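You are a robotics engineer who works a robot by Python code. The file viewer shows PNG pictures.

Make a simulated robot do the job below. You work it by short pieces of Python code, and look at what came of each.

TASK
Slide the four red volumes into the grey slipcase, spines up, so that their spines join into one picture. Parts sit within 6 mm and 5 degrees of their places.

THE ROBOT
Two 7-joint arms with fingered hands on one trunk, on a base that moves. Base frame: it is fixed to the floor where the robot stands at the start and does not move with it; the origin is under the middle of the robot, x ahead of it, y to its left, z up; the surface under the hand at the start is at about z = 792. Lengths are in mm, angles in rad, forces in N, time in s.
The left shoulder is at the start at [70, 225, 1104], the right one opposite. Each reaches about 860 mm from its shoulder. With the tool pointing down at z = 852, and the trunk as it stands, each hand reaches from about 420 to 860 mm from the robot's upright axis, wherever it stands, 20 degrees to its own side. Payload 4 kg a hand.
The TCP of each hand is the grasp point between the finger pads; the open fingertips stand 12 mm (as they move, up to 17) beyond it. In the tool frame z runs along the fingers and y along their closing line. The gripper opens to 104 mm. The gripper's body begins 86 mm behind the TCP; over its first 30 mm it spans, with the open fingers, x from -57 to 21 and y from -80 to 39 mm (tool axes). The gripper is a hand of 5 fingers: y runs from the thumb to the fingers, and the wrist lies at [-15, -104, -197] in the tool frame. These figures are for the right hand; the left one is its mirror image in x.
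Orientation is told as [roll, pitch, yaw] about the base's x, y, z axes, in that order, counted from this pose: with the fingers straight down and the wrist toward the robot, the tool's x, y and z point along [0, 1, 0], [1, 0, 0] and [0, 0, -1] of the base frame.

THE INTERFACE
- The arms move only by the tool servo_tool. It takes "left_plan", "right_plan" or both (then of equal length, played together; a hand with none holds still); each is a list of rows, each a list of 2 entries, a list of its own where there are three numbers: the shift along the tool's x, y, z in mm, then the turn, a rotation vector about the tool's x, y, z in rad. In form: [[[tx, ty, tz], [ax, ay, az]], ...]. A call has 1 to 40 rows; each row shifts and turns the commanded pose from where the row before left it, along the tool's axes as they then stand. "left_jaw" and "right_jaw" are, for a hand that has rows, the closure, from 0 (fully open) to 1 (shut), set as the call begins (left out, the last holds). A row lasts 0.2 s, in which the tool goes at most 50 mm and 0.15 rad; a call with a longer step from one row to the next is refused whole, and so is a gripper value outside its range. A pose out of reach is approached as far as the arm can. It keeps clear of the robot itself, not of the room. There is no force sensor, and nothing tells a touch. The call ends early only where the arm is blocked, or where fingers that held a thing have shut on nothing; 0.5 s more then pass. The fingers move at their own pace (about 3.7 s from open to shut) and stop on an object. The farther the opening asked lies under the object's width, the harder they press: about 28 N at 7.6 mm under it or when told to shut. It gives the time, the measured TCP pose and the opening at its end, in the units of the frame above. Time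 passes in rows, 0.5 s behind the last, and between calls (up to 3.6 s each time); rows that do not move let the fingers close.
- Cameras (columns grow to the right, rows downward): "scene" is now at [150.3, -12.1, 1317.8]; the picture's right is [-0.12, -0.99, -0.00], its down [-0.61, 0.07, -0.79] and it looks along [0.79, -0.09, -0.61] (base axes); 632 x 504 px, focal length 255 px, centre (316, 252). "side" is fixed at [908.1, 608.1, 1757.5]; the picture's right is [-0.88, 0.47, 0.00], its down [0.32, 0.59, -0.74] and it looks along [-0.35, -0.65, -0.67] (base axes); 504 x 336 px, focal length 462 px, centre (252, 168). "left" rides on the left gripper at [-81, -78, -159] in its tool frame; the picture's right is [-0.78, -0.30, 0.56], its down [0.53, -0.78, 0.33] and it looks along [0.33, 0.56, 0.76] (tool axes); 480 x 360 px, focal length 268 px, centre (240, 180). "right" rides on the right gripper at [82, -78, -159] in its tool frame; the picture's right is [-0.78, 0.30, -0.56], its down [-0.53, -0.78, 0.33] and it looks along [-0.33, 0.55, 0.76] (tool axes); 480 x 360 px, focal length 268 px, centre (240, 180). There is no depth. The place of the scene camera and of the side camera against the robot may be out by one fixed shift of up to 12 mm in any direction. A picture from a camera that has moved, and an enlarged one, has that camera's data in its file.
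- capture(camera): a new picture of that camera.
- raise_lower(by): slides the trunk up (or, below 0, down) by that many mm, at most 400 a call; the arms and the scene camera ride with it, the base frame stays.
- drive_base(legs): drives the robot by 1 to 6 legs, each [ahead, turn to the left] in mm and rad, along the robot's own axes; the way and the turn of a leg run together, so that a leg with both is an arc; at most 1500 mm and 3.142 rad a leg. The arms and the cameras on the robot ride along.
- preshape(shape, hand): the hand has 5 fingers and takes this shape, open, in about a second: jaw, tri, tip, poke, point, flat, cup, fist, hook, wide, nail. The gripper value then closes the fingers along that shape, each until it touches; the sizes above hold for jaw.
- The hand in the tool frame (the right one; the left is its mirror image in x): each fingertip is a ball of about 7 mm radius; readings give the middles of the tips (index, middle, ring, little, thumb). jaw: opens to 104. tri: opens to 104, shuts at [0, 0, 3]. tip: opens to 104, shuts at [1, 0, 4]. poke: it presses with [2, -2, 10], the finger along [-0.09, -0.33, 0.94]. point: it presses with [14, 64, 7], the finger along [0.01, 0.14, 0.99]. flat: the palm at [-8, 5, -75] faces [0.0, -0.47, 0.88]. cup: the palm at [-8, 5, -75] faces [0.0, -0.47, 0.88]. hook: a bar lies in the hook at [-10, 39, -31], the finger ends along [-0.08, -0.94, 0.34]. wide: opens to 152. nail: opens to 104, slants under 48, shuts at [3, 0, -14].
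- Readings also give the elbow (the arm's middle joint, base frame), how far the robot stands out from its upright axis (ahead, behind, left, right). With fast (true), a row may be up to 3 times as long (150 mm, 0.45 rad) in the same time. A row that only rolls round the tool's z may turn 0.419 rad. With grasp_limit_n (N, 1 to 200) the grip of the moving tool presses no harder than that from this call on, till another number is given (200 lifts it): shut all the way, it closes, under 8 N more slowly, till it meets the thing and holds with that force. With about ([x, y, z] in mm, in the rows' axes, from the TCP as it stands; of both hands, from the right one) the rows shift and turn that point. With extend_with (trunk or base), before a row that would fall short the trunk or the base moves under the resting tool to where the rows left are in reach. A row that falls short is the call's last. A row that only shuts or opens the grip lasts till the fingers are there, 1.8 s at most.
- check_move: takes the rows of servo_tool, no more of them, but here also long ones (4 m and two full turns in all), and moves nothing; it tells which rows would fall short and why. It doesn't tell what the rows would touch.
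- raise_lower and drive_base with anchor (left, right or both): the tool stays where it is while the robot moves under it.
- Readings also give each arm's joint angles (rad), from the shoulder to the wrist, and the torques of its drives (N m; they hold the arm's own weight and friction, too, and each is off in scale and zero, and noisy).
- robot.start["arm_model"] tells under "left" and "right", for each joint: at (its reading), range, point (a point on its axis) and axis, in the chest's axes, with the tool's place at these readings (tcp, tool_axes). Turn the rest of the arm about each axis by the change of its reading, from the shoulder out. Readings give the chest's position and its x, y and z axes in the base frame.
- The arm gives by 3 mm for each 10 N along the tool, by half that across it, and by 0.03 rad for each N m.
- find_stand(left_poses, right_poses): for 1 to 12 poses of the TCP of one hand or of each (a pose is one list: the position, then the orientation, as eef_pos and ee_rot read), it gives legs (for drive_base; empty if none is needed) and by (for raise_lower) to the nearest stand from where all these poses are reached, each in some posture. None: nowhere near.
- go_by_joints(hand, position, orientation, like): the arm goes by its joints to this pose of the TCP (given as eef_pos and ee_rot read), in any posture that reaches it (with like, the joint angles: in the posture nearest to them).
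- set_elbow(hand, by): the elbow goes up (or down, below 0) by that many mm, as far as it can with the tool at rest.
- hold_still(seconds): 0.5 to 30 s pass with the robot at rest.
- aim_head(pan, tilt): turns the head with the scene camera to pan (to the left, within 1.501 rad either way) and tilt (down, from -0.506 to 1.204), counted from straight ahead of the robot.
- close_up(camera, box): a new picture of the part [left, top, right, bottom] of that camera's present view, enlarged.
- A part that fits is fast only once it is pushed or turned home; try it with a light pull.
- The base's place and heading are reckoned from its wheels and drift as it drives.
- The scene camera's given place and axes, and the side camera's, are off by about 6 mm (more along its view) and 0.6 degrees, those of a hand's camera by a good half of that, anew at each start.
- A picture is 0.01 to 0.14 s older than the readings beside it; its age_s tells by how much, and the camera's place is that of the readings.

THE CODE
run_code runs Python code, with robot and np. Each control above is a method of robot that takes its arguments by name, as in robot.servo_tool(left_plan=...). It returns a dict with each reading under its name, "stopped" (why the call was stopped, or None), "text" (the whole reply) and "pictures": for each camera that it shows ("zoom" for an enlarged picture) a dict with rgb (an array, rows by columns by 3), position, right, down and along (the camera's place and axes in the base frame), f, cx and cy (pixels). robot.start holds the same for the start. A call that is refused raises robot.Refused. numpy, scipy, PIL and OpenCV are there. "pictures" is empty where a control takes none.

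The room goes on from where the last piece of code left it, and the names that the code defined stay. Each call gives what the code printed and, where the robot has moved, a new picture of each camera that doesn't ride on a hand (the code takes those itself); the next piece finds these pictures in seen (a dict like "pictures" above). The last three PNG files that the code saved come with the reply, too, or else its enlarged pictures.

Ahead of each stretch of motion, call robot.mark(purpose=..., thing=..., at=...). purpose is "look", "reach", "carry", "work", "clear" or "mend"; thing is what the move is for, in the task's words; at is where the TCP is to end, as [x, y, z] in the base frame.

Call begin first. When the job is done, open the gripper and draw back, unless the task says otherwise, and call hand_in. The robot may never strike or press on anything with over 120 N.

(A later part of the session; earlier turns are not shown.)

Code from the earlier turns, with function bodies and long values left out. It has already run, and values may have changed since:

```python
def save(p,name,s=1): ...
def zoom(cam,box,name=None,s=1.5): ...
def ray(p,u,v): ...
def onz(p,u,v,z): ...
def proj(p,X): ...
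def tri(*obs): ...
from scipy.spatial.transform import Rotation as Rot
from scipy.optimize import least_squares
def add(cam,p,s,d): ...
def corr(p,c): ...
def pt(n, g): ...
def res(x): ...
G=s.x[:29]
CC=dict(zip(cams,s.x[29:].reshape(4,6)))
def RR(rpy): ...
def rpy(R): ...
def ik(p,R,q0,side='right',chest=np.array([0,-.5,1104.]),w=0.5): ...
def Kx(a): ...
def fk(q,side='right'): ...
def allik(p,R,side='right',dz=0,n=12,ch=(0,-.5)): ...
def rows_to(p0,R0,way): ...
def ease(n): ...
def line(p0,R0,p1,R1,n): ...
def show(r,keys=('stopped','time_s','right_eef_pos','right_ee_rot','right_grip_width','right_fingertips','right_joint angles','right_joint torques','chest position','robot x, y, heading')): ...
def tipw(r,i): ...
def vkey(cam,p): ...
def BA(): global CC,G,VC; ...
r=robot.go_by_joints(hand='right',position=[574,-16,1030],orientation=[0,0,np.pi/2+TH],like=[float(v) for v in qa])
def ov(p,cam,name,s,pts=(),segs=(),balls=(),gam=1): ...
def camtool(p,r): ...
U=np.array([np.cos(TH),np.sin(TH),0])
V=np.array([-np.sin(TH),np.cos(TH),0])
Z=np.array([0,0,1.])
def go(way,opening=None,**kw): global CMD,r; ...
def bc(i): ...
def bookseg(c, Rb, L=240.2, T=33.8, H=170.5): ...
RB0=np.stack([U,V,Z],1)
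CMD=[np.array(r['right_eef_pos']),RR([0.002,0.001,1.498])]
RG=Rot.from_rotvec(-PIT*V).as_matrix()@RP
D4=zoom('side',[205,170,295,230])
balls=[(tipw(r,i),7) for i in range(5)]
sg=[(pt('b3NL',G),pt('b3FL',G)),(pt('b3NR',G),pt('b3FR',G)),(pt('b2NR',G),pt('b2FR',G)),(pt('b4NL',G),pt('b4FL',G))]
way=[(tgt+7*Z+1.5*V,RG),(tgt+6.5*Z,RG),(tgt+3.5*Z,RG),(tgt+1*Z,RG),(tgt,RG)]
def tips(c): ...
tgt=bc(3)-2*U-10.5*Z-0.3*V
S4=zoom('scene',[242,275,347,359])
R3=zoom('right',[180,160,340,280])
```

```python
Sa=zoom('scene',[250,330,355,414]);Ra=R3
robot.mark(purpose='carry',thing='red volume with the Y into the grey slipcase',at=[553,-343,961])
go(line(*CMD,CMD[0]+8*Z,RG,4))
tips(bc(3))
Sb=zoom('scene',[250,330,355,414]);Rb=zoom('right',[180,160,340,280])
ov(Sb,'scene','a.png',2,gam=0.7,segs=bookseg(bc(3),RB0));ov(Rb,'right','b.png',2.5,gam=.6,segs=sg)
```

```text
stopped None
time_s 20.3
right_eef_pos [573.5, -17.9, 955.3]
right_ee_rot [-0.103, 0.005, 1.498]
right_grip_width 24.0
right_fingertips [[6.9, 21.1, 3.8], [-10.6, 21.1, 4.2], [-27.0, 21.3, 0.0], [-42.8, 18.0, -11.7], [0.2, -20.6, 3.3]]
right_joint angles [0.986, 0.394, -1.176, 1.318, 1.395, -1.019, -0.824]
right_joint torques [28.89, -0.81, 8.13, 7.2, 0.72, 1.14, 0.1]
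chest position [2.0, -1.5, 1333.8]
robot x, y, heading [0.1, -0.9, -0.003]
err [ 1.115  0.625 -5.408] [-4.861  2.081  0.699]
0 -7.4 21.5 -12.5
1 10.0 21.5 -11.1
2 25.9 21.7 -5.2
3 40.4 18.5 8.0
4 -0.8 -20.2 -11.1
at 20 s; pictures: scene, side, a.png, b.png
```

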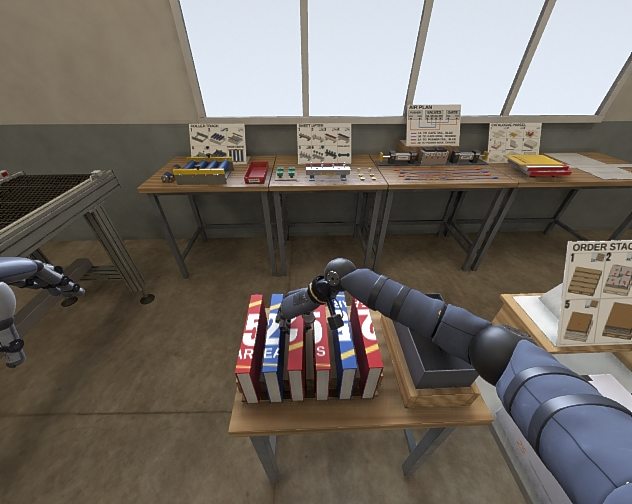

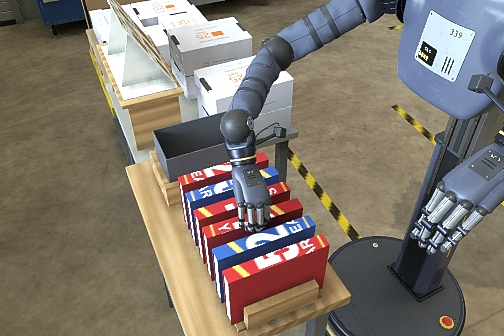

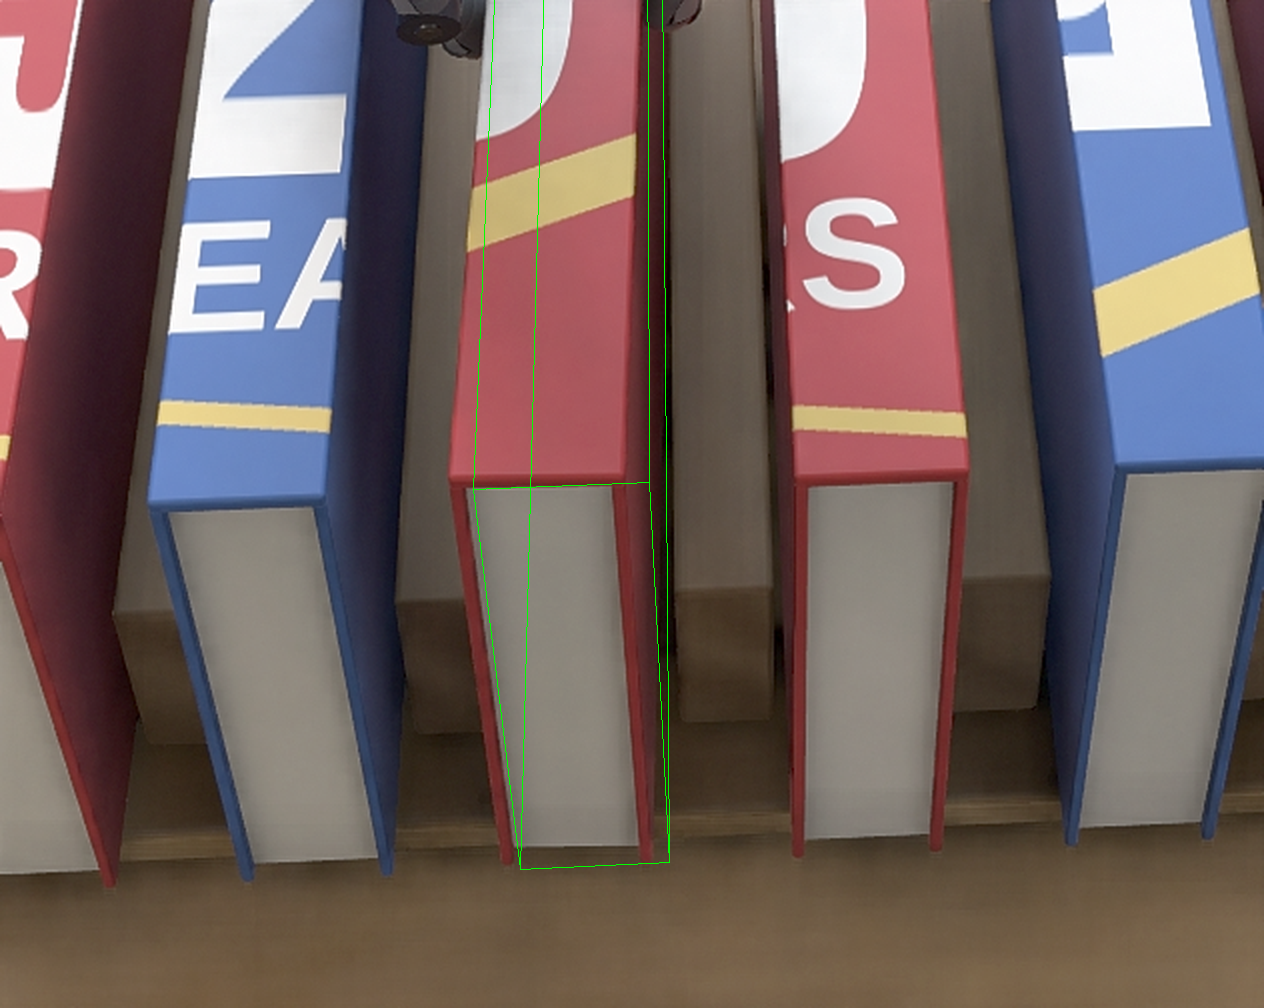

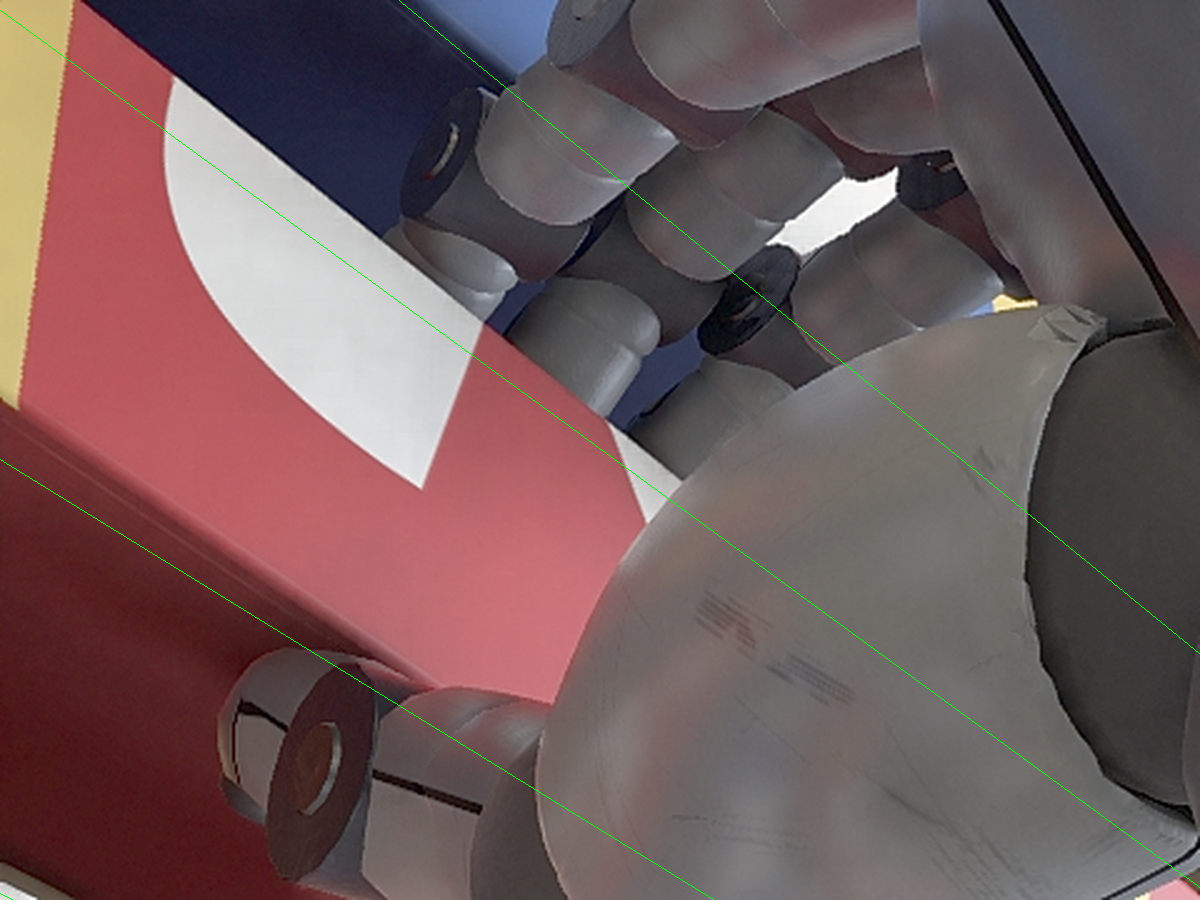

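```python
go(line(*CMD,CMD[0]+30*Z-1*V,RG,6))
Sb=zoom('scene',[250,325,355,409]);Rc=zoom('right',[180,160,340,280])
ov(Sb,'scene','a.png',2,gam=0.7,segs=bookseg(bc(3)+32*Z,RB0));ov(Rc,'right','b.png',2.5,gam=.6)
```

```text
stopped None
time_s 22.6
right_eef_pos [571.8, -18.1, 991.6]
right_ee_rot [-0.103, 0.004, 1.498]
right_grip_width 24.2
right_fingertips [[6.9, 21.1, 3.8], [-10.6, 21.1, 4.2], [-27.0, 21.3, 0.0], [-42.8, 18.0, -11.7], [0.9, -21.8, 3.4]]
right_joint angles [1.028, 0.417, -1.155, 1.382, 1.4, -1.073, -0.766]
right_joint torques [28.85, -0.42, 8.35, 6.41, 0.72, 1.14, 0.04]
chest position [2.0, -1.6, 1333.8]
robot x, y, heading [0.1, -0.9, -0.003]
err [-0.512  1.422  0.892] [-3.864  2.007  0.7  ]
at 23 s; pictures: scene, side, a.png, b.png
```

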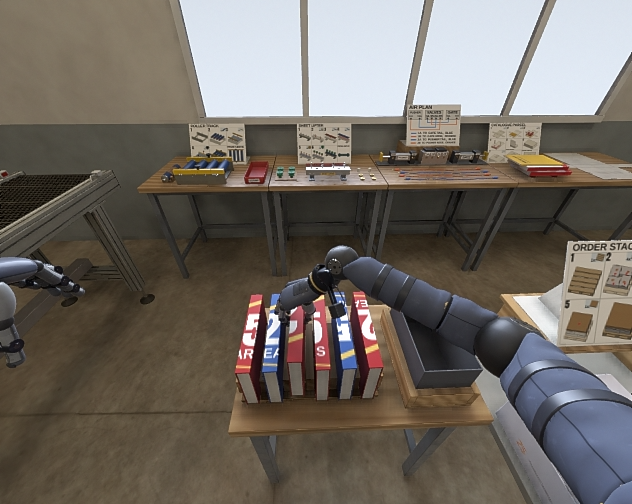

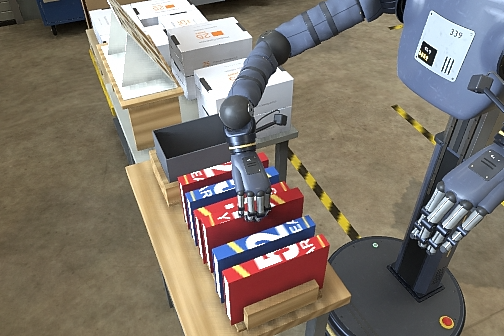

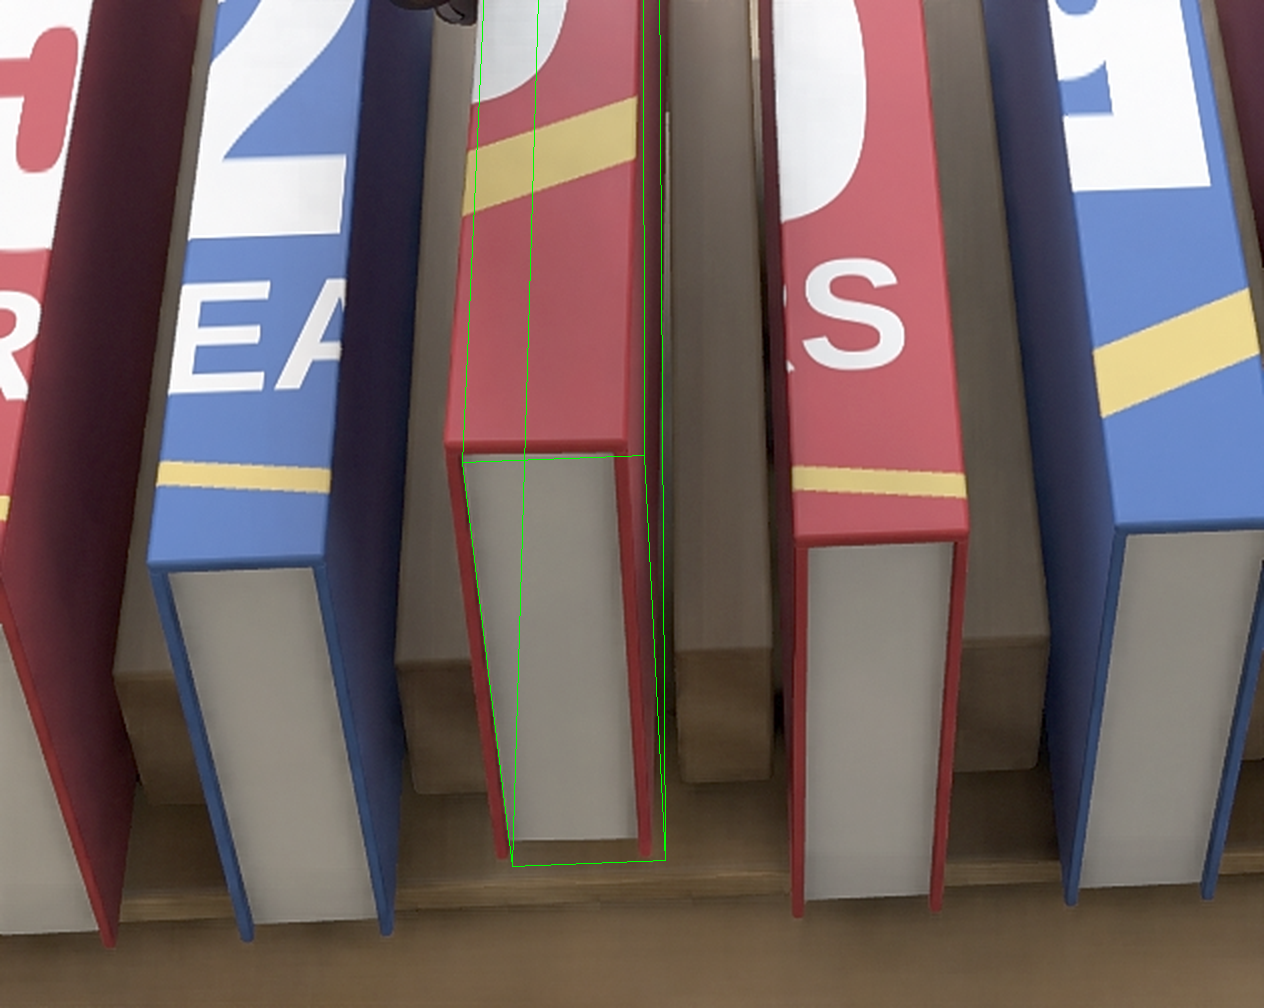

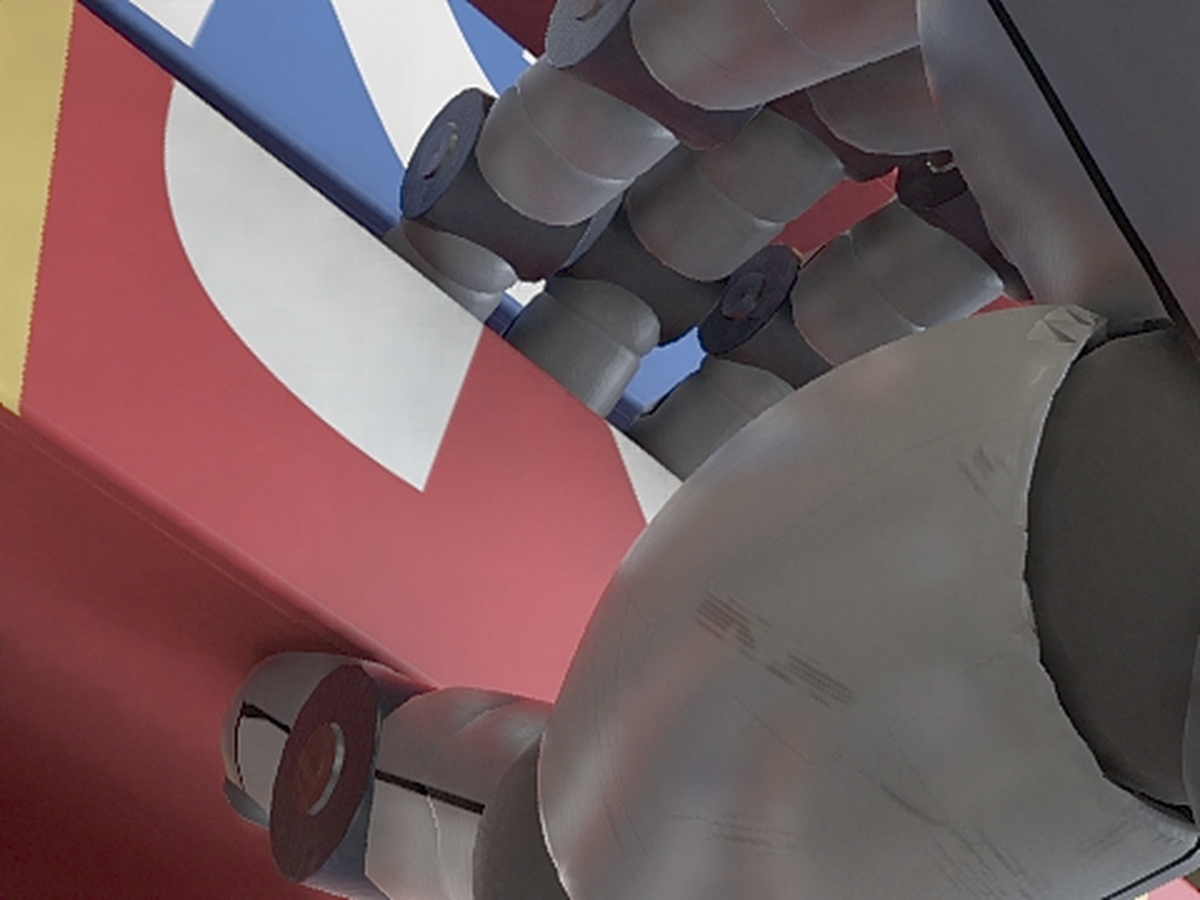

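```python
CASE=np.array([G[22],G[23],G[27]])
def Rz(a): return Rot.from_rotvec([0,0,a]).as_matrix()
def trap(t,a=0.2):
    t=np.clip(t,0,1);v=1/(1-a)
    return np.where(t<a,v*t*t/(2*a),np.where(t>1-a,1-v*(1-t)**2/(2*a),v*(t-a/2)))
def cs(t): return (1-np.cos(np.pi*np.clip(t,0,1)))/2
def carry(p0,R0,p1,dyaw,ztop,nup,k0,nmove,ndown,Rfix=None):
    N=k0+nmove+1;way=[]
    for k in range(1,N+1):
        z=p0[2]+(ztop-p0[2])*cs(k/nup)+(p1[2]-ztop)*cs((k-(N-ndown))/ndown)
        s=float(trap((k-k0)/nmove,0.17 if abs(dyaw)>1 else 0.4));p=p0+(p1-p0)*s;p[2]=z
        R=Rz(dyaw*s)@R0
        if Rfix is not None: R=Rot.from_rotvec(np.array(Rfix)*s).as_matrix()@R
        way.append((p,R))
    return way
p1=CASE+47*V+2*U;p1[2]=G[27]+14+160
way=carry(CMD[0],CMD[1],p1,-np.pi+0.02,1146,9,8,26,6)
c=robot.check_move(right_plan=rows_to(*CMD,way));print(c['text'][:300])
if c['text'].startswith('every'):
    go(way);print(r['right_elbow'])
    Rd=zoom('right',[180,160,340,280]);ov(Rd,'right','b.png',2.5,gam=.6)
    R7=robot.capture(camera='right')['pictures']['right'];save(R7,'c.png',2.5)
```

```text
every row is in reach
right fingertips at the last pose, as now bent (base frame): [[557.0, -368.0, 1112.0], [539.0, -367.0, 1114.0], [523.0, -366.0, 1119.0], [510.0, -363.0, 1133.0], [553.0, -325.0, 1113.0]]
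stopped None
time_s 30.8
right_eef_pos [550.8, -346.7, 1117.2]
right_ee_rot [-0.106, 0.0, -1.623]
right_grip_width 24.3
right_fingertips [[5.3, 20.4, 3.8], [-10.6, 21.1, 4.2], [-27.0, 21.3, 0.0], [-42.8, 18.0, -11.7], [-0.2, -20.8, 3.8]]
right_joint angles [1.716, 0.749, -1.84, 1.522, 1.292, -1.934, 2.297]
right_joint torques [26.75, -1.56, 7.07, -1.63, -0.94, -1.45, 0.02]
chest position [1.6, -1.1, 1330.3]
robot x, y, heading [0.1, -0.9, -0.003]
err [-1.166  0.977  1.989] [0.068 1.278 1.296]
[323.7, -436.9, 1361.5]
at 31 s; pictures: scene, side, b.png, c.png
```

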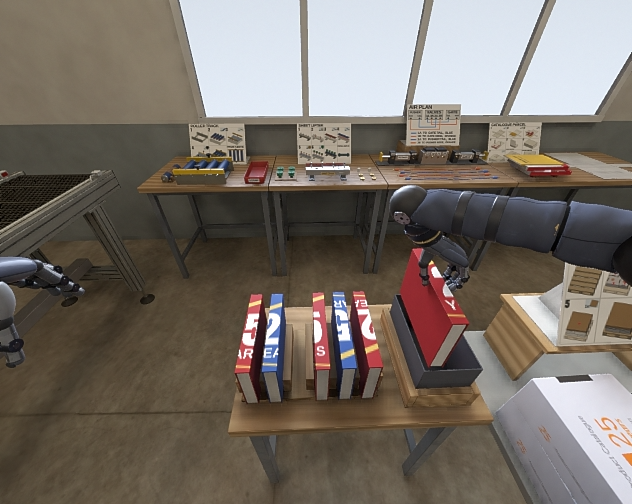

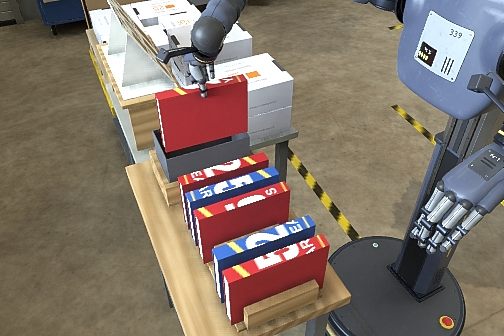

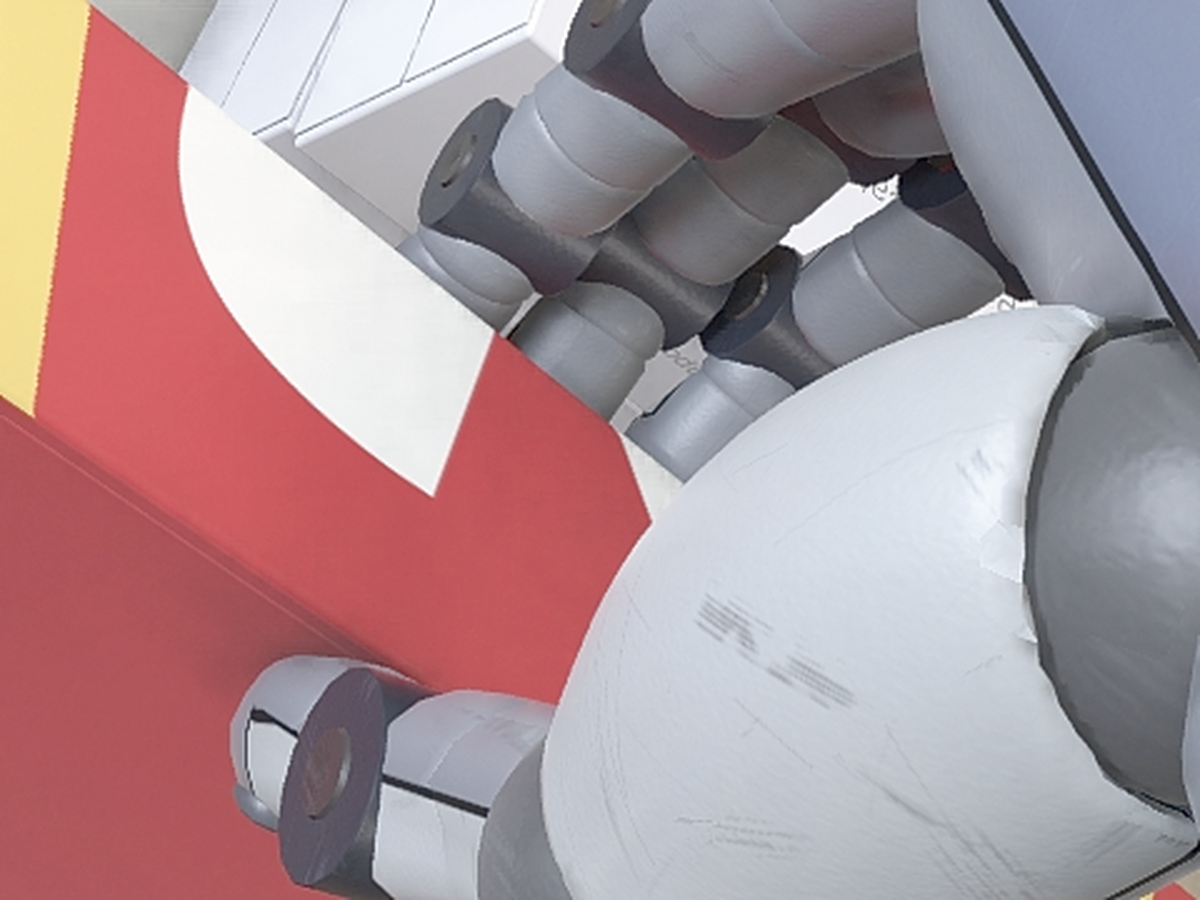

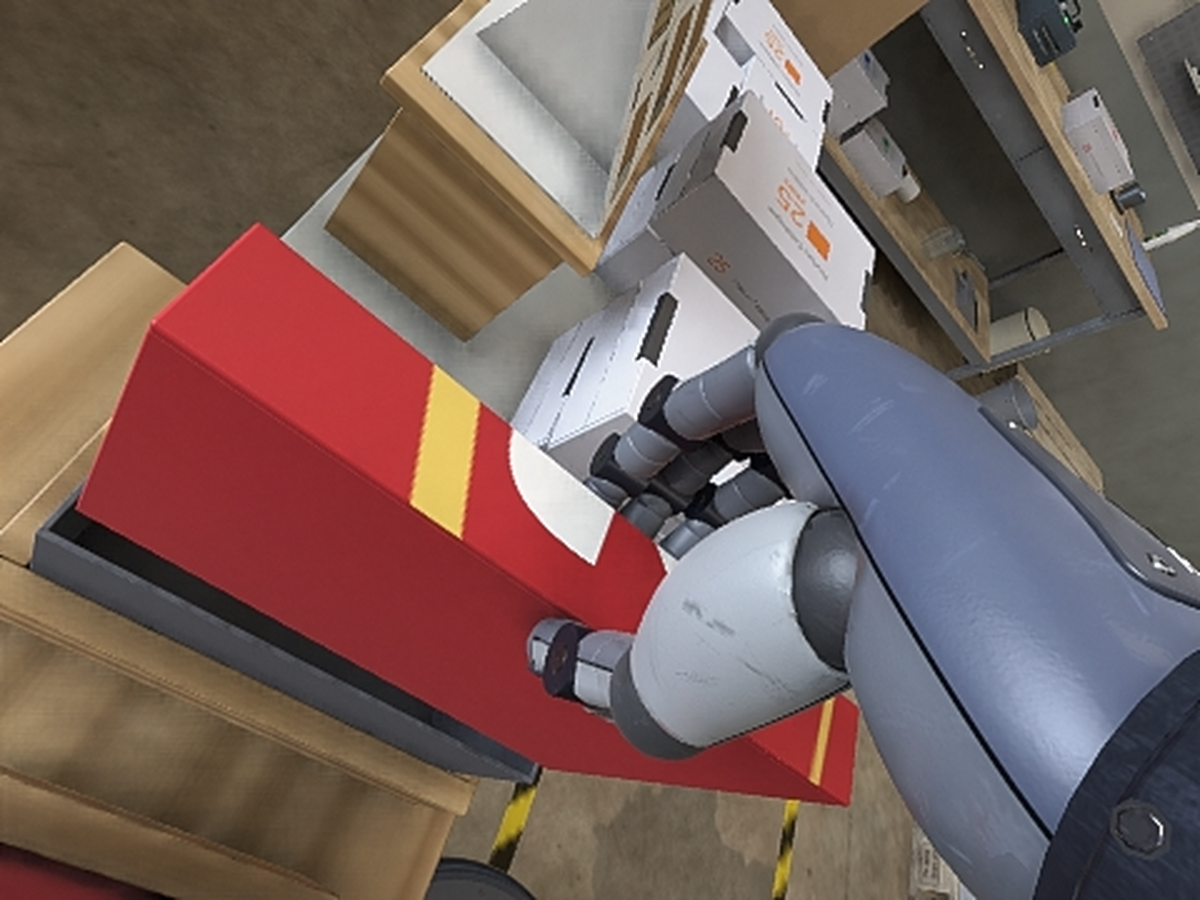

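```python
def look3(sb=[355,243,545,395],db=[120,65,290,178],hb=[0,60,360,330]):
    global MS,MD,MH
    MS=zoom('scene',sb);MD=zoom('side',db);MH=zoom('right',hb)
    ov(MS,'scene','a.png',2,gam=.8);ov(MD,'side','b.png',2.5,gam=.9);ov(MH,'right','c.png',2.5,gam=.75)
look3()
```

```text
at 31 s; pictures: a.png, b.png, c.png
```

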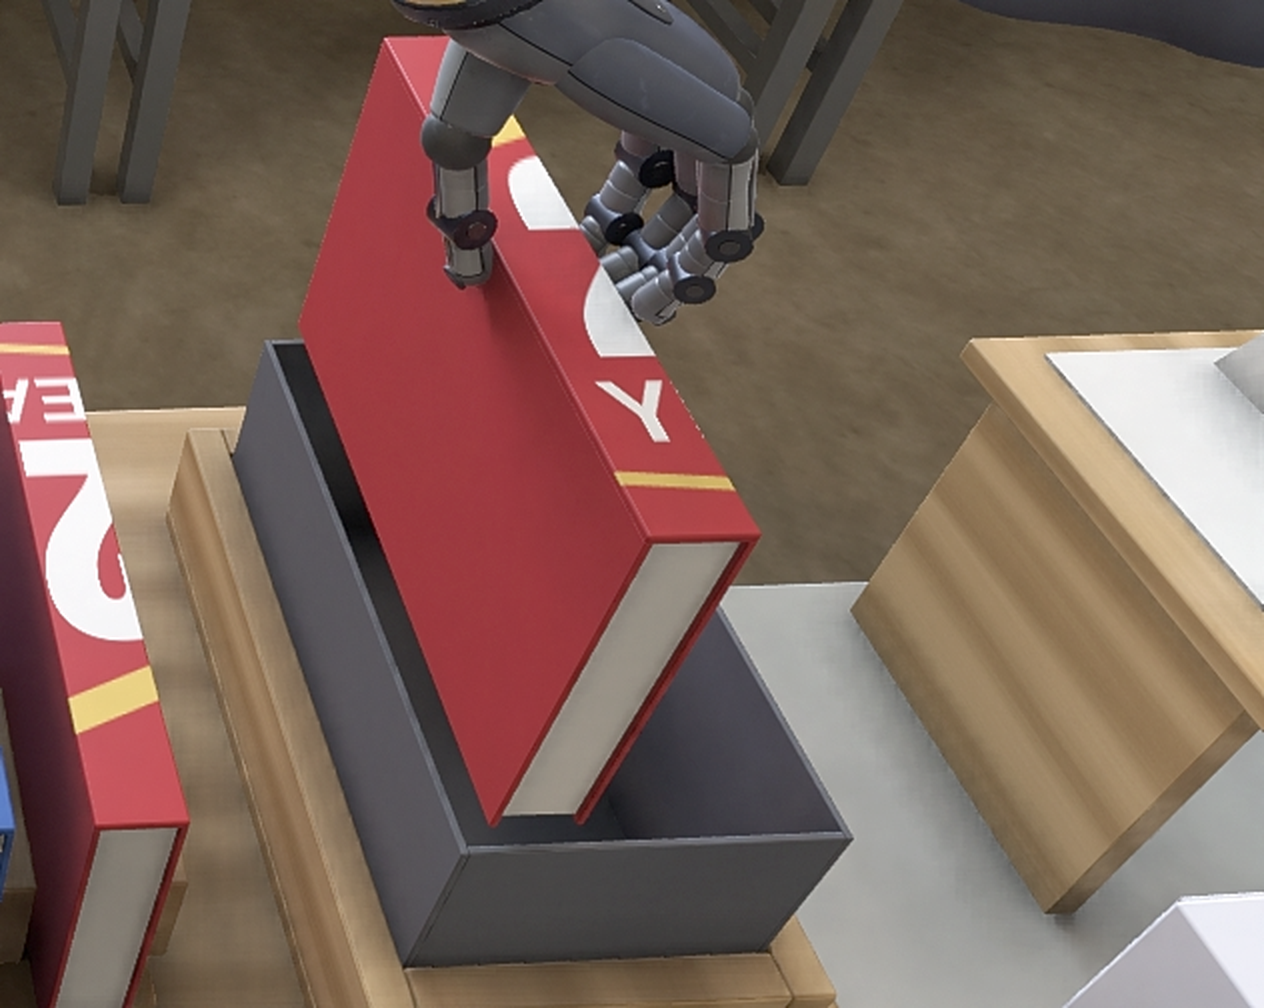

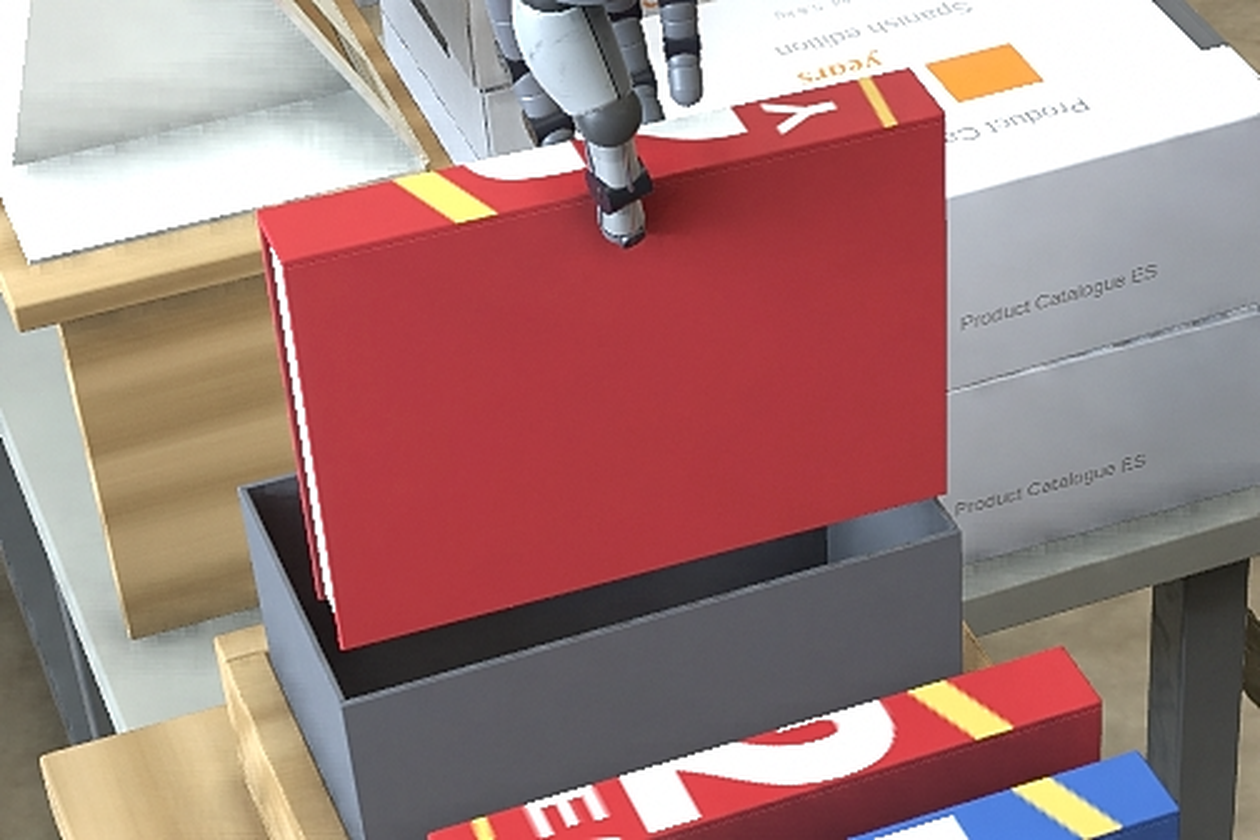

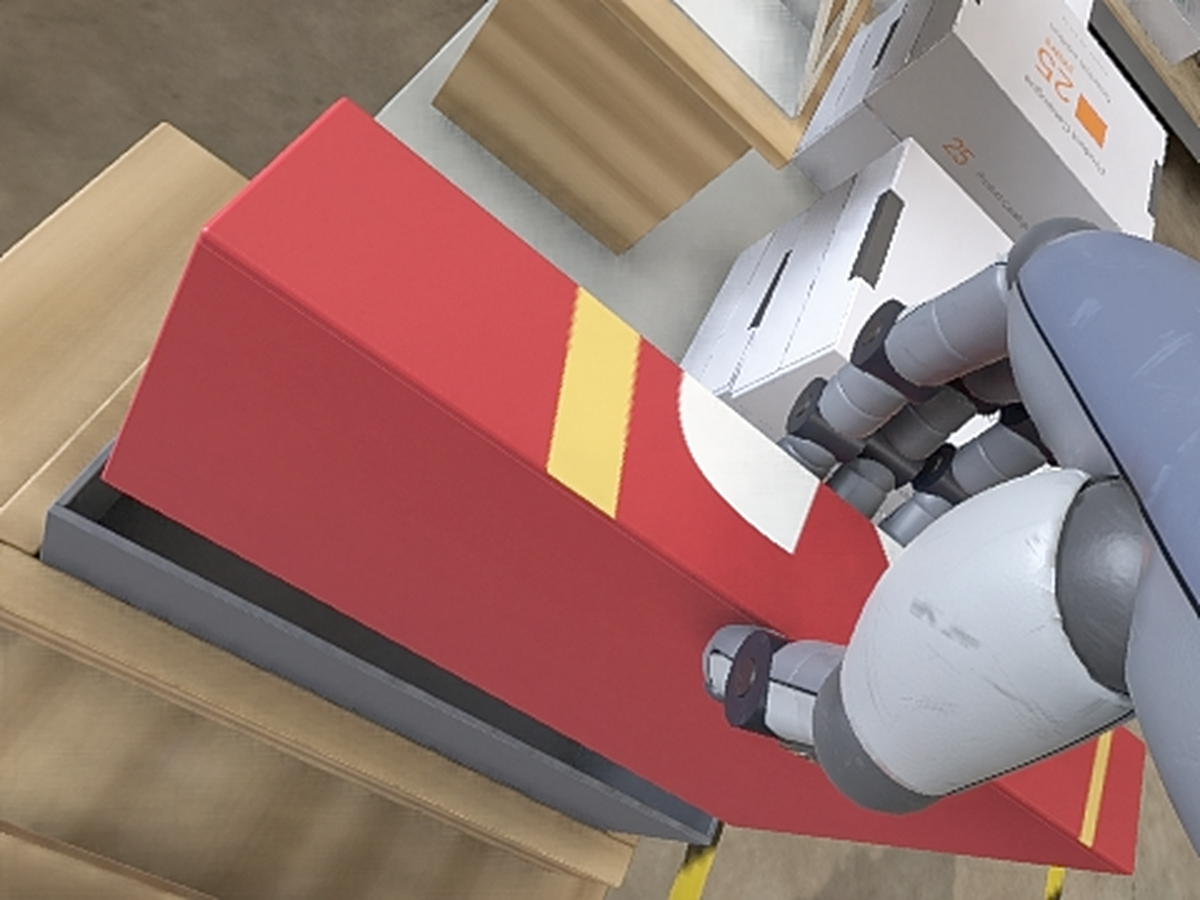

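```python
THC=G[24];RC_=Rz(THC);U,V=RC_[:,0],RC_[:,1]
BL,BT,BH=G[0],G[1],G[2]-G[3]
def bloc(n,dims=None):
    L,T,H=dims if dims is not None else (BL,BT,BH)
    return np.array([L/2*(1 if n[0]=='F' else -1),T/2*(1 if n[1]=='L' else -1),-H if n[-1]=='b' else 0])
def fitbook(views,guess,quiet=False):
    # views: (cam,p,scale,dict). names: FL,FR,NL,NR(+b) for the book; others are fixed points
    def res(x):
        c=CASE+RC_@x[:3];Rb=RC_@Rot.from_rotvec(x[3:6]).as_matrix();out=[];dims=np.array([BL,BT,BH])+x[6:9]
        for i,(cam,p,s,d) in enumerate(views):
            v=x[9+6*i:15+6*i];q=corr(p,CC[cam]+v)
            X=[c+Rb@bloc(n,dims) if n[0] in 'FN' else pt(n,G) for n in d]
            out+=list(((proj(q,X)-np.array(list(d.values()))/s)/0.5).ravel())
            sp,sr={'side':(.3,.0003),'scene':(.7,.001),'right':(1.,.003)}[cam]
            out+=list(v[:3]/sp)+list(v[3:]/sr)
        return np.r_[out,x[6:9]/0.5]
    s=least_squares(res,np.r_[guess,np.zeros(6+6*len(views))],x_scale='jac')
    x=s.x;sd=np.sqrt(np.diag(np.linalg.inv(s.jac.T@s.jac)))
    Rl=Rot.from_rotvec(x[3:6]).as_matrix();dims=np.array([BL,BT,BH])+x[6:9]
    print('rms %.2f max %.2f'%(np.sqrt(np.mean(s.fun**2)),np.abs(s.fun).max()),'top centre',x[:3],sd[:3],'rot deg',np.degrees(x[3:6]),np.degrees(sd[3:6]),'dims',dims)
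    if not quiet:
        for n in ('FLb','FRb','NLb','NRb','FL','FR','NL','NR'): print(n,(x[:3]+Rl@bloc(n,dims)).round(1))
    return CASE+RC_@x[:3],RC_@Rl
print('inner half',G[25]/2-3,G[26]/2-3,'depth',G[27]-G[28])
cb,Rbk=fitbook([('scene',MS,2,dict(FL=(385,38),FLb=(299,327),NL=(647,538),NR=(761,535),NLb=(491,828),NRb=(582,825),cFL=(265,341),cNL=(461,855),cNR=(853,838),b6NR=(190,822))),
('side',MD,2.5,dict(FR=(257,211),FL=(285,262),NR=(910,68),NL=(944,113),NLb=(947,494),FLb=(341,651),cFR=(237,486),cFL=(343,704),cNL=(961,530),b6NR=(1062,645),b6NL=(1101,700))),
('right',MH,2.5,dict(FR=(346,96),FL=(201,231),FLb=(103,479),NL=(1133,875),NR=(1146,742),cFL=(47,508),cNL=(709,846)))],[0,47,180])
```

```text
inner half 121.4453065920541 69.24123958455702 depth 143.31929121354165
rms 0.71 max 2.02 top centre [ -3.827  46.767 184.986] [0.185 0.273 0.284] rot deg [-0.231 -0.624 -0.769] [0.1   0.064 0.074] dims [240.023  33.576 170.554]
FLb [118.2  61.2  15.7]
FRb [117.8  27.7  15.8]
NLb [-121.7   64.5   13.1]
NRb [-122.2   30.9   13.2]
FL [116.4  61.9 186.2]
FR [115.9  28.4 186.4]
NL [-123.6   65.2  183.6]
NR [-124.    31.6  183.7]
at 31 s; pictures: none, as the robot has not moved
```

```python
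def setgrasp(cb,Rbk,w=0.7):
    global GR
    pm=np.array(r['right_eef_pos']);p=w*CMD[0]+(1-w)*pm;R=CMD[1]
    GR=(Rbk.T@(p-cb),Rbk.T@R)
def tool_for(u,v,h,rot=(0,0,0)):
    # h: height of book's lower edge over the rim
    Rb=RC_@Rot.from_rotvec(np.radians(rot)).as_matrix();c=CASE+RC_@np.array([u,v,h+BH])
    return (c+Rb@GR[0],Rb@GR[1])
setgrasp(cb,Rbk)
go(line(*CMD,*tool_for(0,48.5,3),4))
look3()
```

```text
stopped None
time_s 32.0
right_eef_pos [554.1, -344.1, 1106.8]
right_ee_rot [-0.113, 0.001, -1.613]
right_grip_width 24.3
right_fingertips [[5.3, 20.4, 3.8], [-10.6, 21.1, 4.2], [-27.0, 21.3, 0.0], [-42.8, 18.0, -11.7], [-0.6, -21.8, 3.2]]
right_joint angles [1.777, 0.71, -1.979, 1.497, 1.361, -1.841, 2.306]
right_joint torques [26.91, -0.98, 6.98, -2.54, -1.03, -1.62, 0.0]
chest position [2.0, -0.7, 1334.3]
robot x, y, heading [0.1, -0.9, -0.003]
err [-1.348  1.715  2.411] [-3.423 -2.363 -2.108]
at 32 s; pictures: scene, side, a.png, b.png, c.png
```

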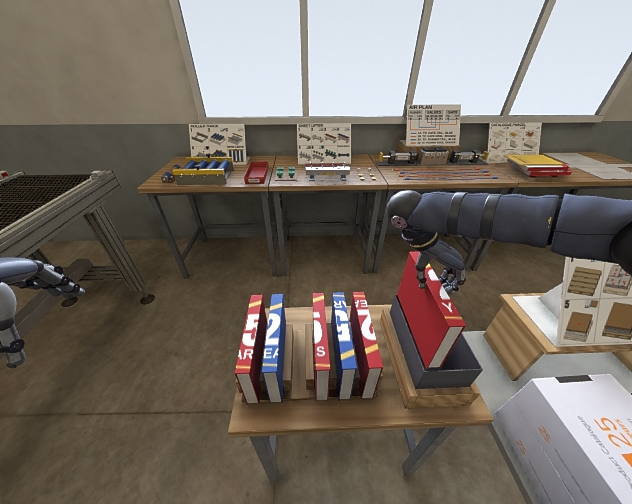

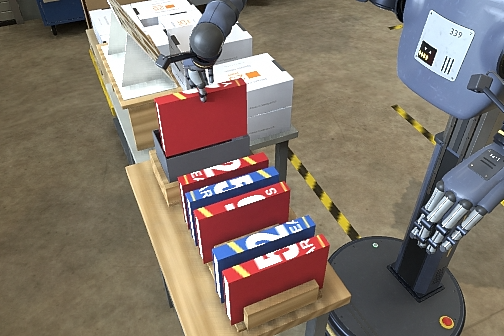

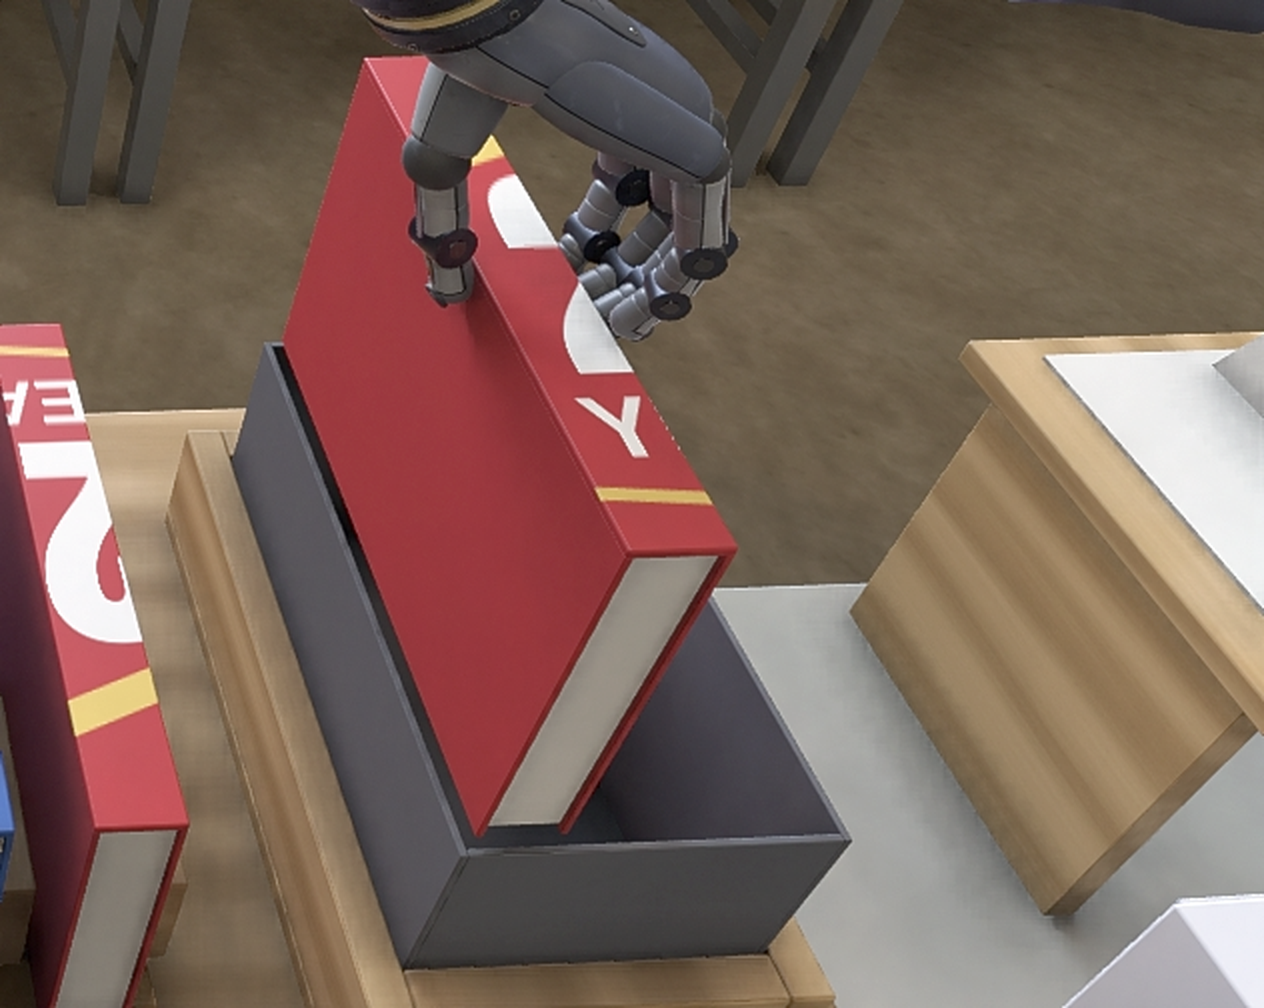

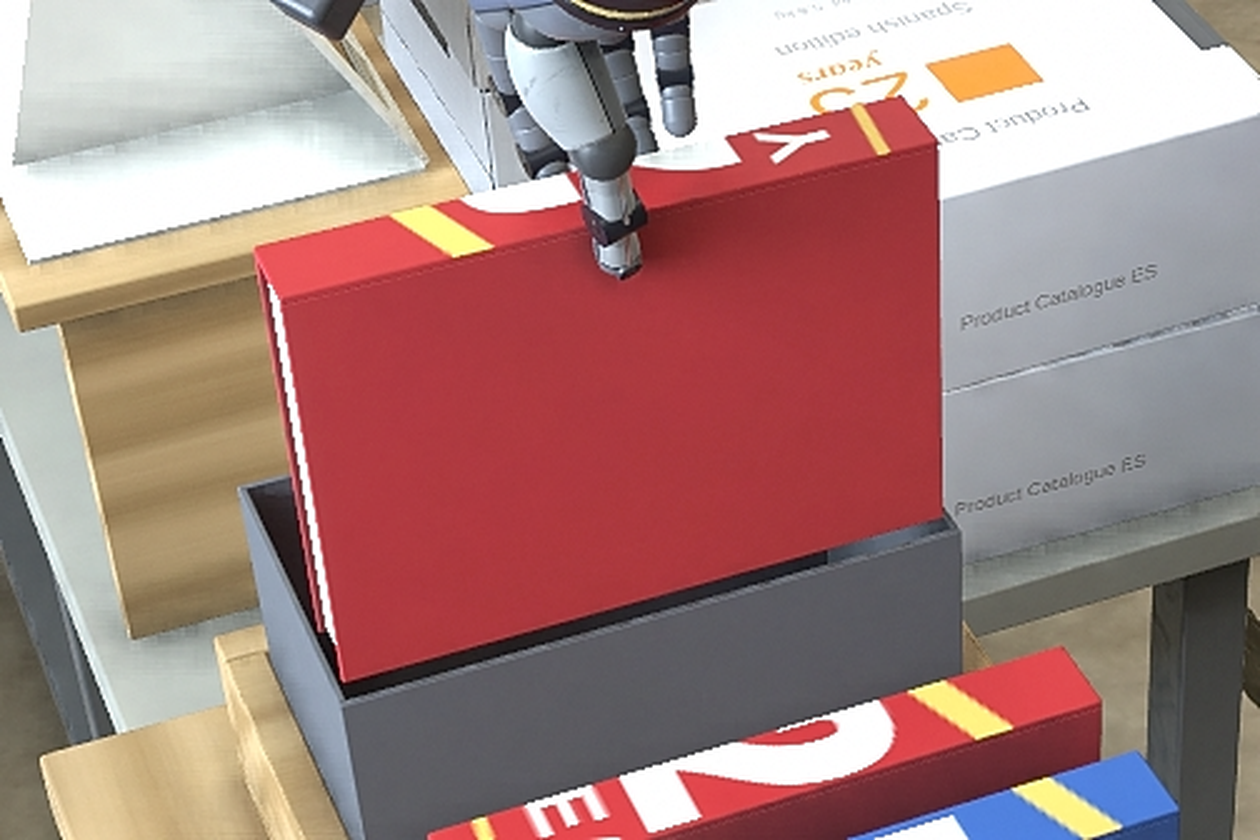

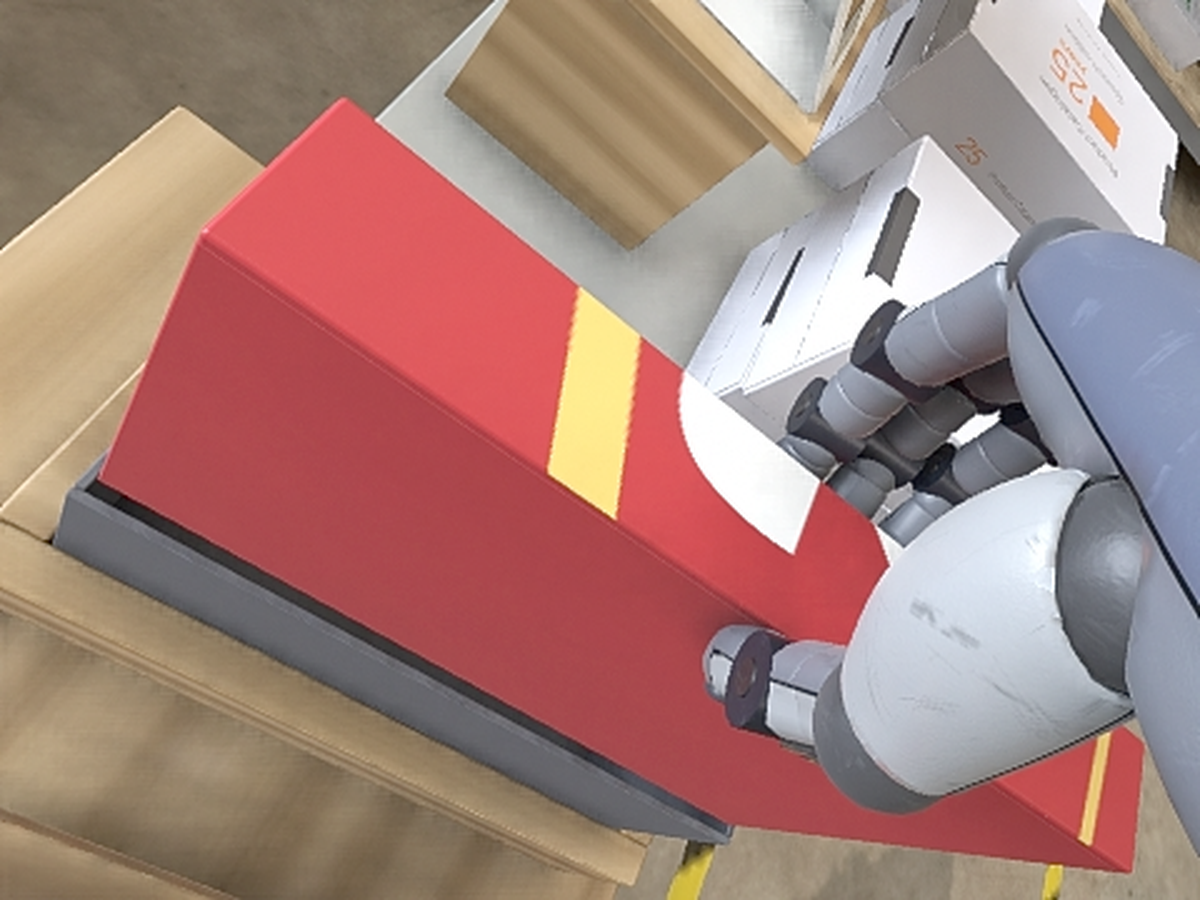

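```python
SIDEFIX=dict(cFR=(237,486),cFL=(343,704),cNL=(961,530))
cb,Rbk=fitbook([('scene',MS,2,dict(FL=(364,58),FLb=(283,342),NL=(627,552),NR=(738,548),NLb=(477,838),NRb=(567,835),cFL=(264,343),cNL=(460,857),cNR=(851,840),b6NR=(190,825))),
('side',MD,2.5,dict(FR=(254,247),FL=(282,298),NR=(902,95),NL=(937,141),NLb=(943,517),FLb=(343,683),**SIDEFIX)),
('right',MH,2.5,dict(FR=(346,96),FL=(201,231),FLb=(98,480),NL=(1131,873),NR=(1144,742),cFL=(67,491),cNL=(724,843)))],[0,47,180])
```

```text
rms 0.73 max 2.00 top centre [ -0.412  49.531 174.915] [0.192 0.273 0.297] rot deg [-0.121 -0.278  0.012] [0.101 0.065 0.074] dims [240.198  33.604 170.625]
FLb [120.5  66.    4.8]
FRb [120.5  32.4   4.9]
NLb [-119.7   65.9    3.7]
NRb [-119.7   32.3    3.7]
FL [119.7  66.4 175.5]
FR [119.7  32.8 175.5]
NL [-120.5   66.3  174.3]
NR [-120.5   32.7  174.4]
at 32 s; pictures: none, as the robot has not moved
```

```python
def jac(q):
    p,R,_=fk(q);J=np.zeros((6,7))
    for i in range(7):
        d=np.array(q,float);d[i]+=1e-5;p2,R2,_=fk(d)
        J[:3,i]=(p2-p)/1e-5/1000;J[3:,i]=Rot.from_matrix(R2@R.T).as_rotvec()/1e-5
    return J
def dF(ra,rb):
    J=jac(np.array(rb['right_joint angles']))[:3]
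    dt=np.array(rb['right_joint torques'])-np.array(ra['right_joint torques'])
    w=1/np.array([.6,.5,.3,.5,.1,.1,.1])
    return -np.linalg.lstsq(J.T*w[:,None],dt*w,rcond=None)[0]
setgrasp(cb,Rbk,w=1)
print(robot.check_move(right_plan=rows_to(*CMD,line(*CMD,*tool_for(0,52.4,-143),12)))['text'][:100])
ra=r
go(line(*CMD,*tool_for(0,50,-10,rot=(0,-.1,0)),5));F=dF(ra,r);print('dF',F)
if F[2]<4 and r['right_eef_pos'][2]-CMD[0][2]<4:
    ra=r
    go(line(*CMD,*tool_for(0,51.5,-136,rot=(0,-.1,0)),14));print('dF',dF(ra,r))
look3(sb=[365,275,525,403],db=[135,85,280,182])
```

```text
every row is in reach
right fingertips at the last pose, as now bent (base frame): [[559.0, -364.0, 
stopped None
time_s 33.5
right_eef_pos [554.3, -345.0, 1093.0]
right_ee_rot [-0.12, 0.008, -1.617]
right_grip_width 24.3
right_fingertips [[6.2, 21.0, 4.0], [-10.6, 21.1, 4.2], [-27.0, 21.3, 0.0], [-42.8, 18.0, -11.7], [-0.9, -22.6, 2.9]]
right_joint angles [1.747, 0.705, -1.979, 1.482, 1.354, -1.822, 2.307]
right_joint torques [26.53, -1.78, 6.58, -2.11, -0.72, -1.29, -0.1]
chest position [1.7, -0.8, 1334.2]
robot x, y, heading [0.1, -0.9, -0.003]
err [-1.559  0.351  2.922] [ 1.522  1.395 -5.874]
dF [ 0.021 -1.257  1.941]
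stopped None
time_s 36.6
right_eef_pos [552.0, -342.0, 999.1]
right_ee_rot [-0.077, -0.013, -1.618]
right_grip_width 25.0
right_fingertips [[5.0, 21.5, 3.8], [-10.6, 21.1, 4.2], [-27.5, 22.4, -0.5], [-43.0, 21.1, -12.4], [-6.8, -21.5, 2.3]]
right_joint angles [1.578, 0.642, -2.044, 1.391, 1.264, -1.648, 2.396]
right_joint torques [-5.08, -3.37, -0.01, 2.24, 1.56, 5.83, -0.59]
chest position [-9.7, 3.9, 1332.6]
robot x, y, heading [0.0, -0.9, -0.003]
err [-3.97   1.855 35.022] [-21.335 -40.647  -6.75 ]
dF [-11.642  -3.131  61.015]
at 37 s; pictures: scene, side, a.png, b.png, c.png
```

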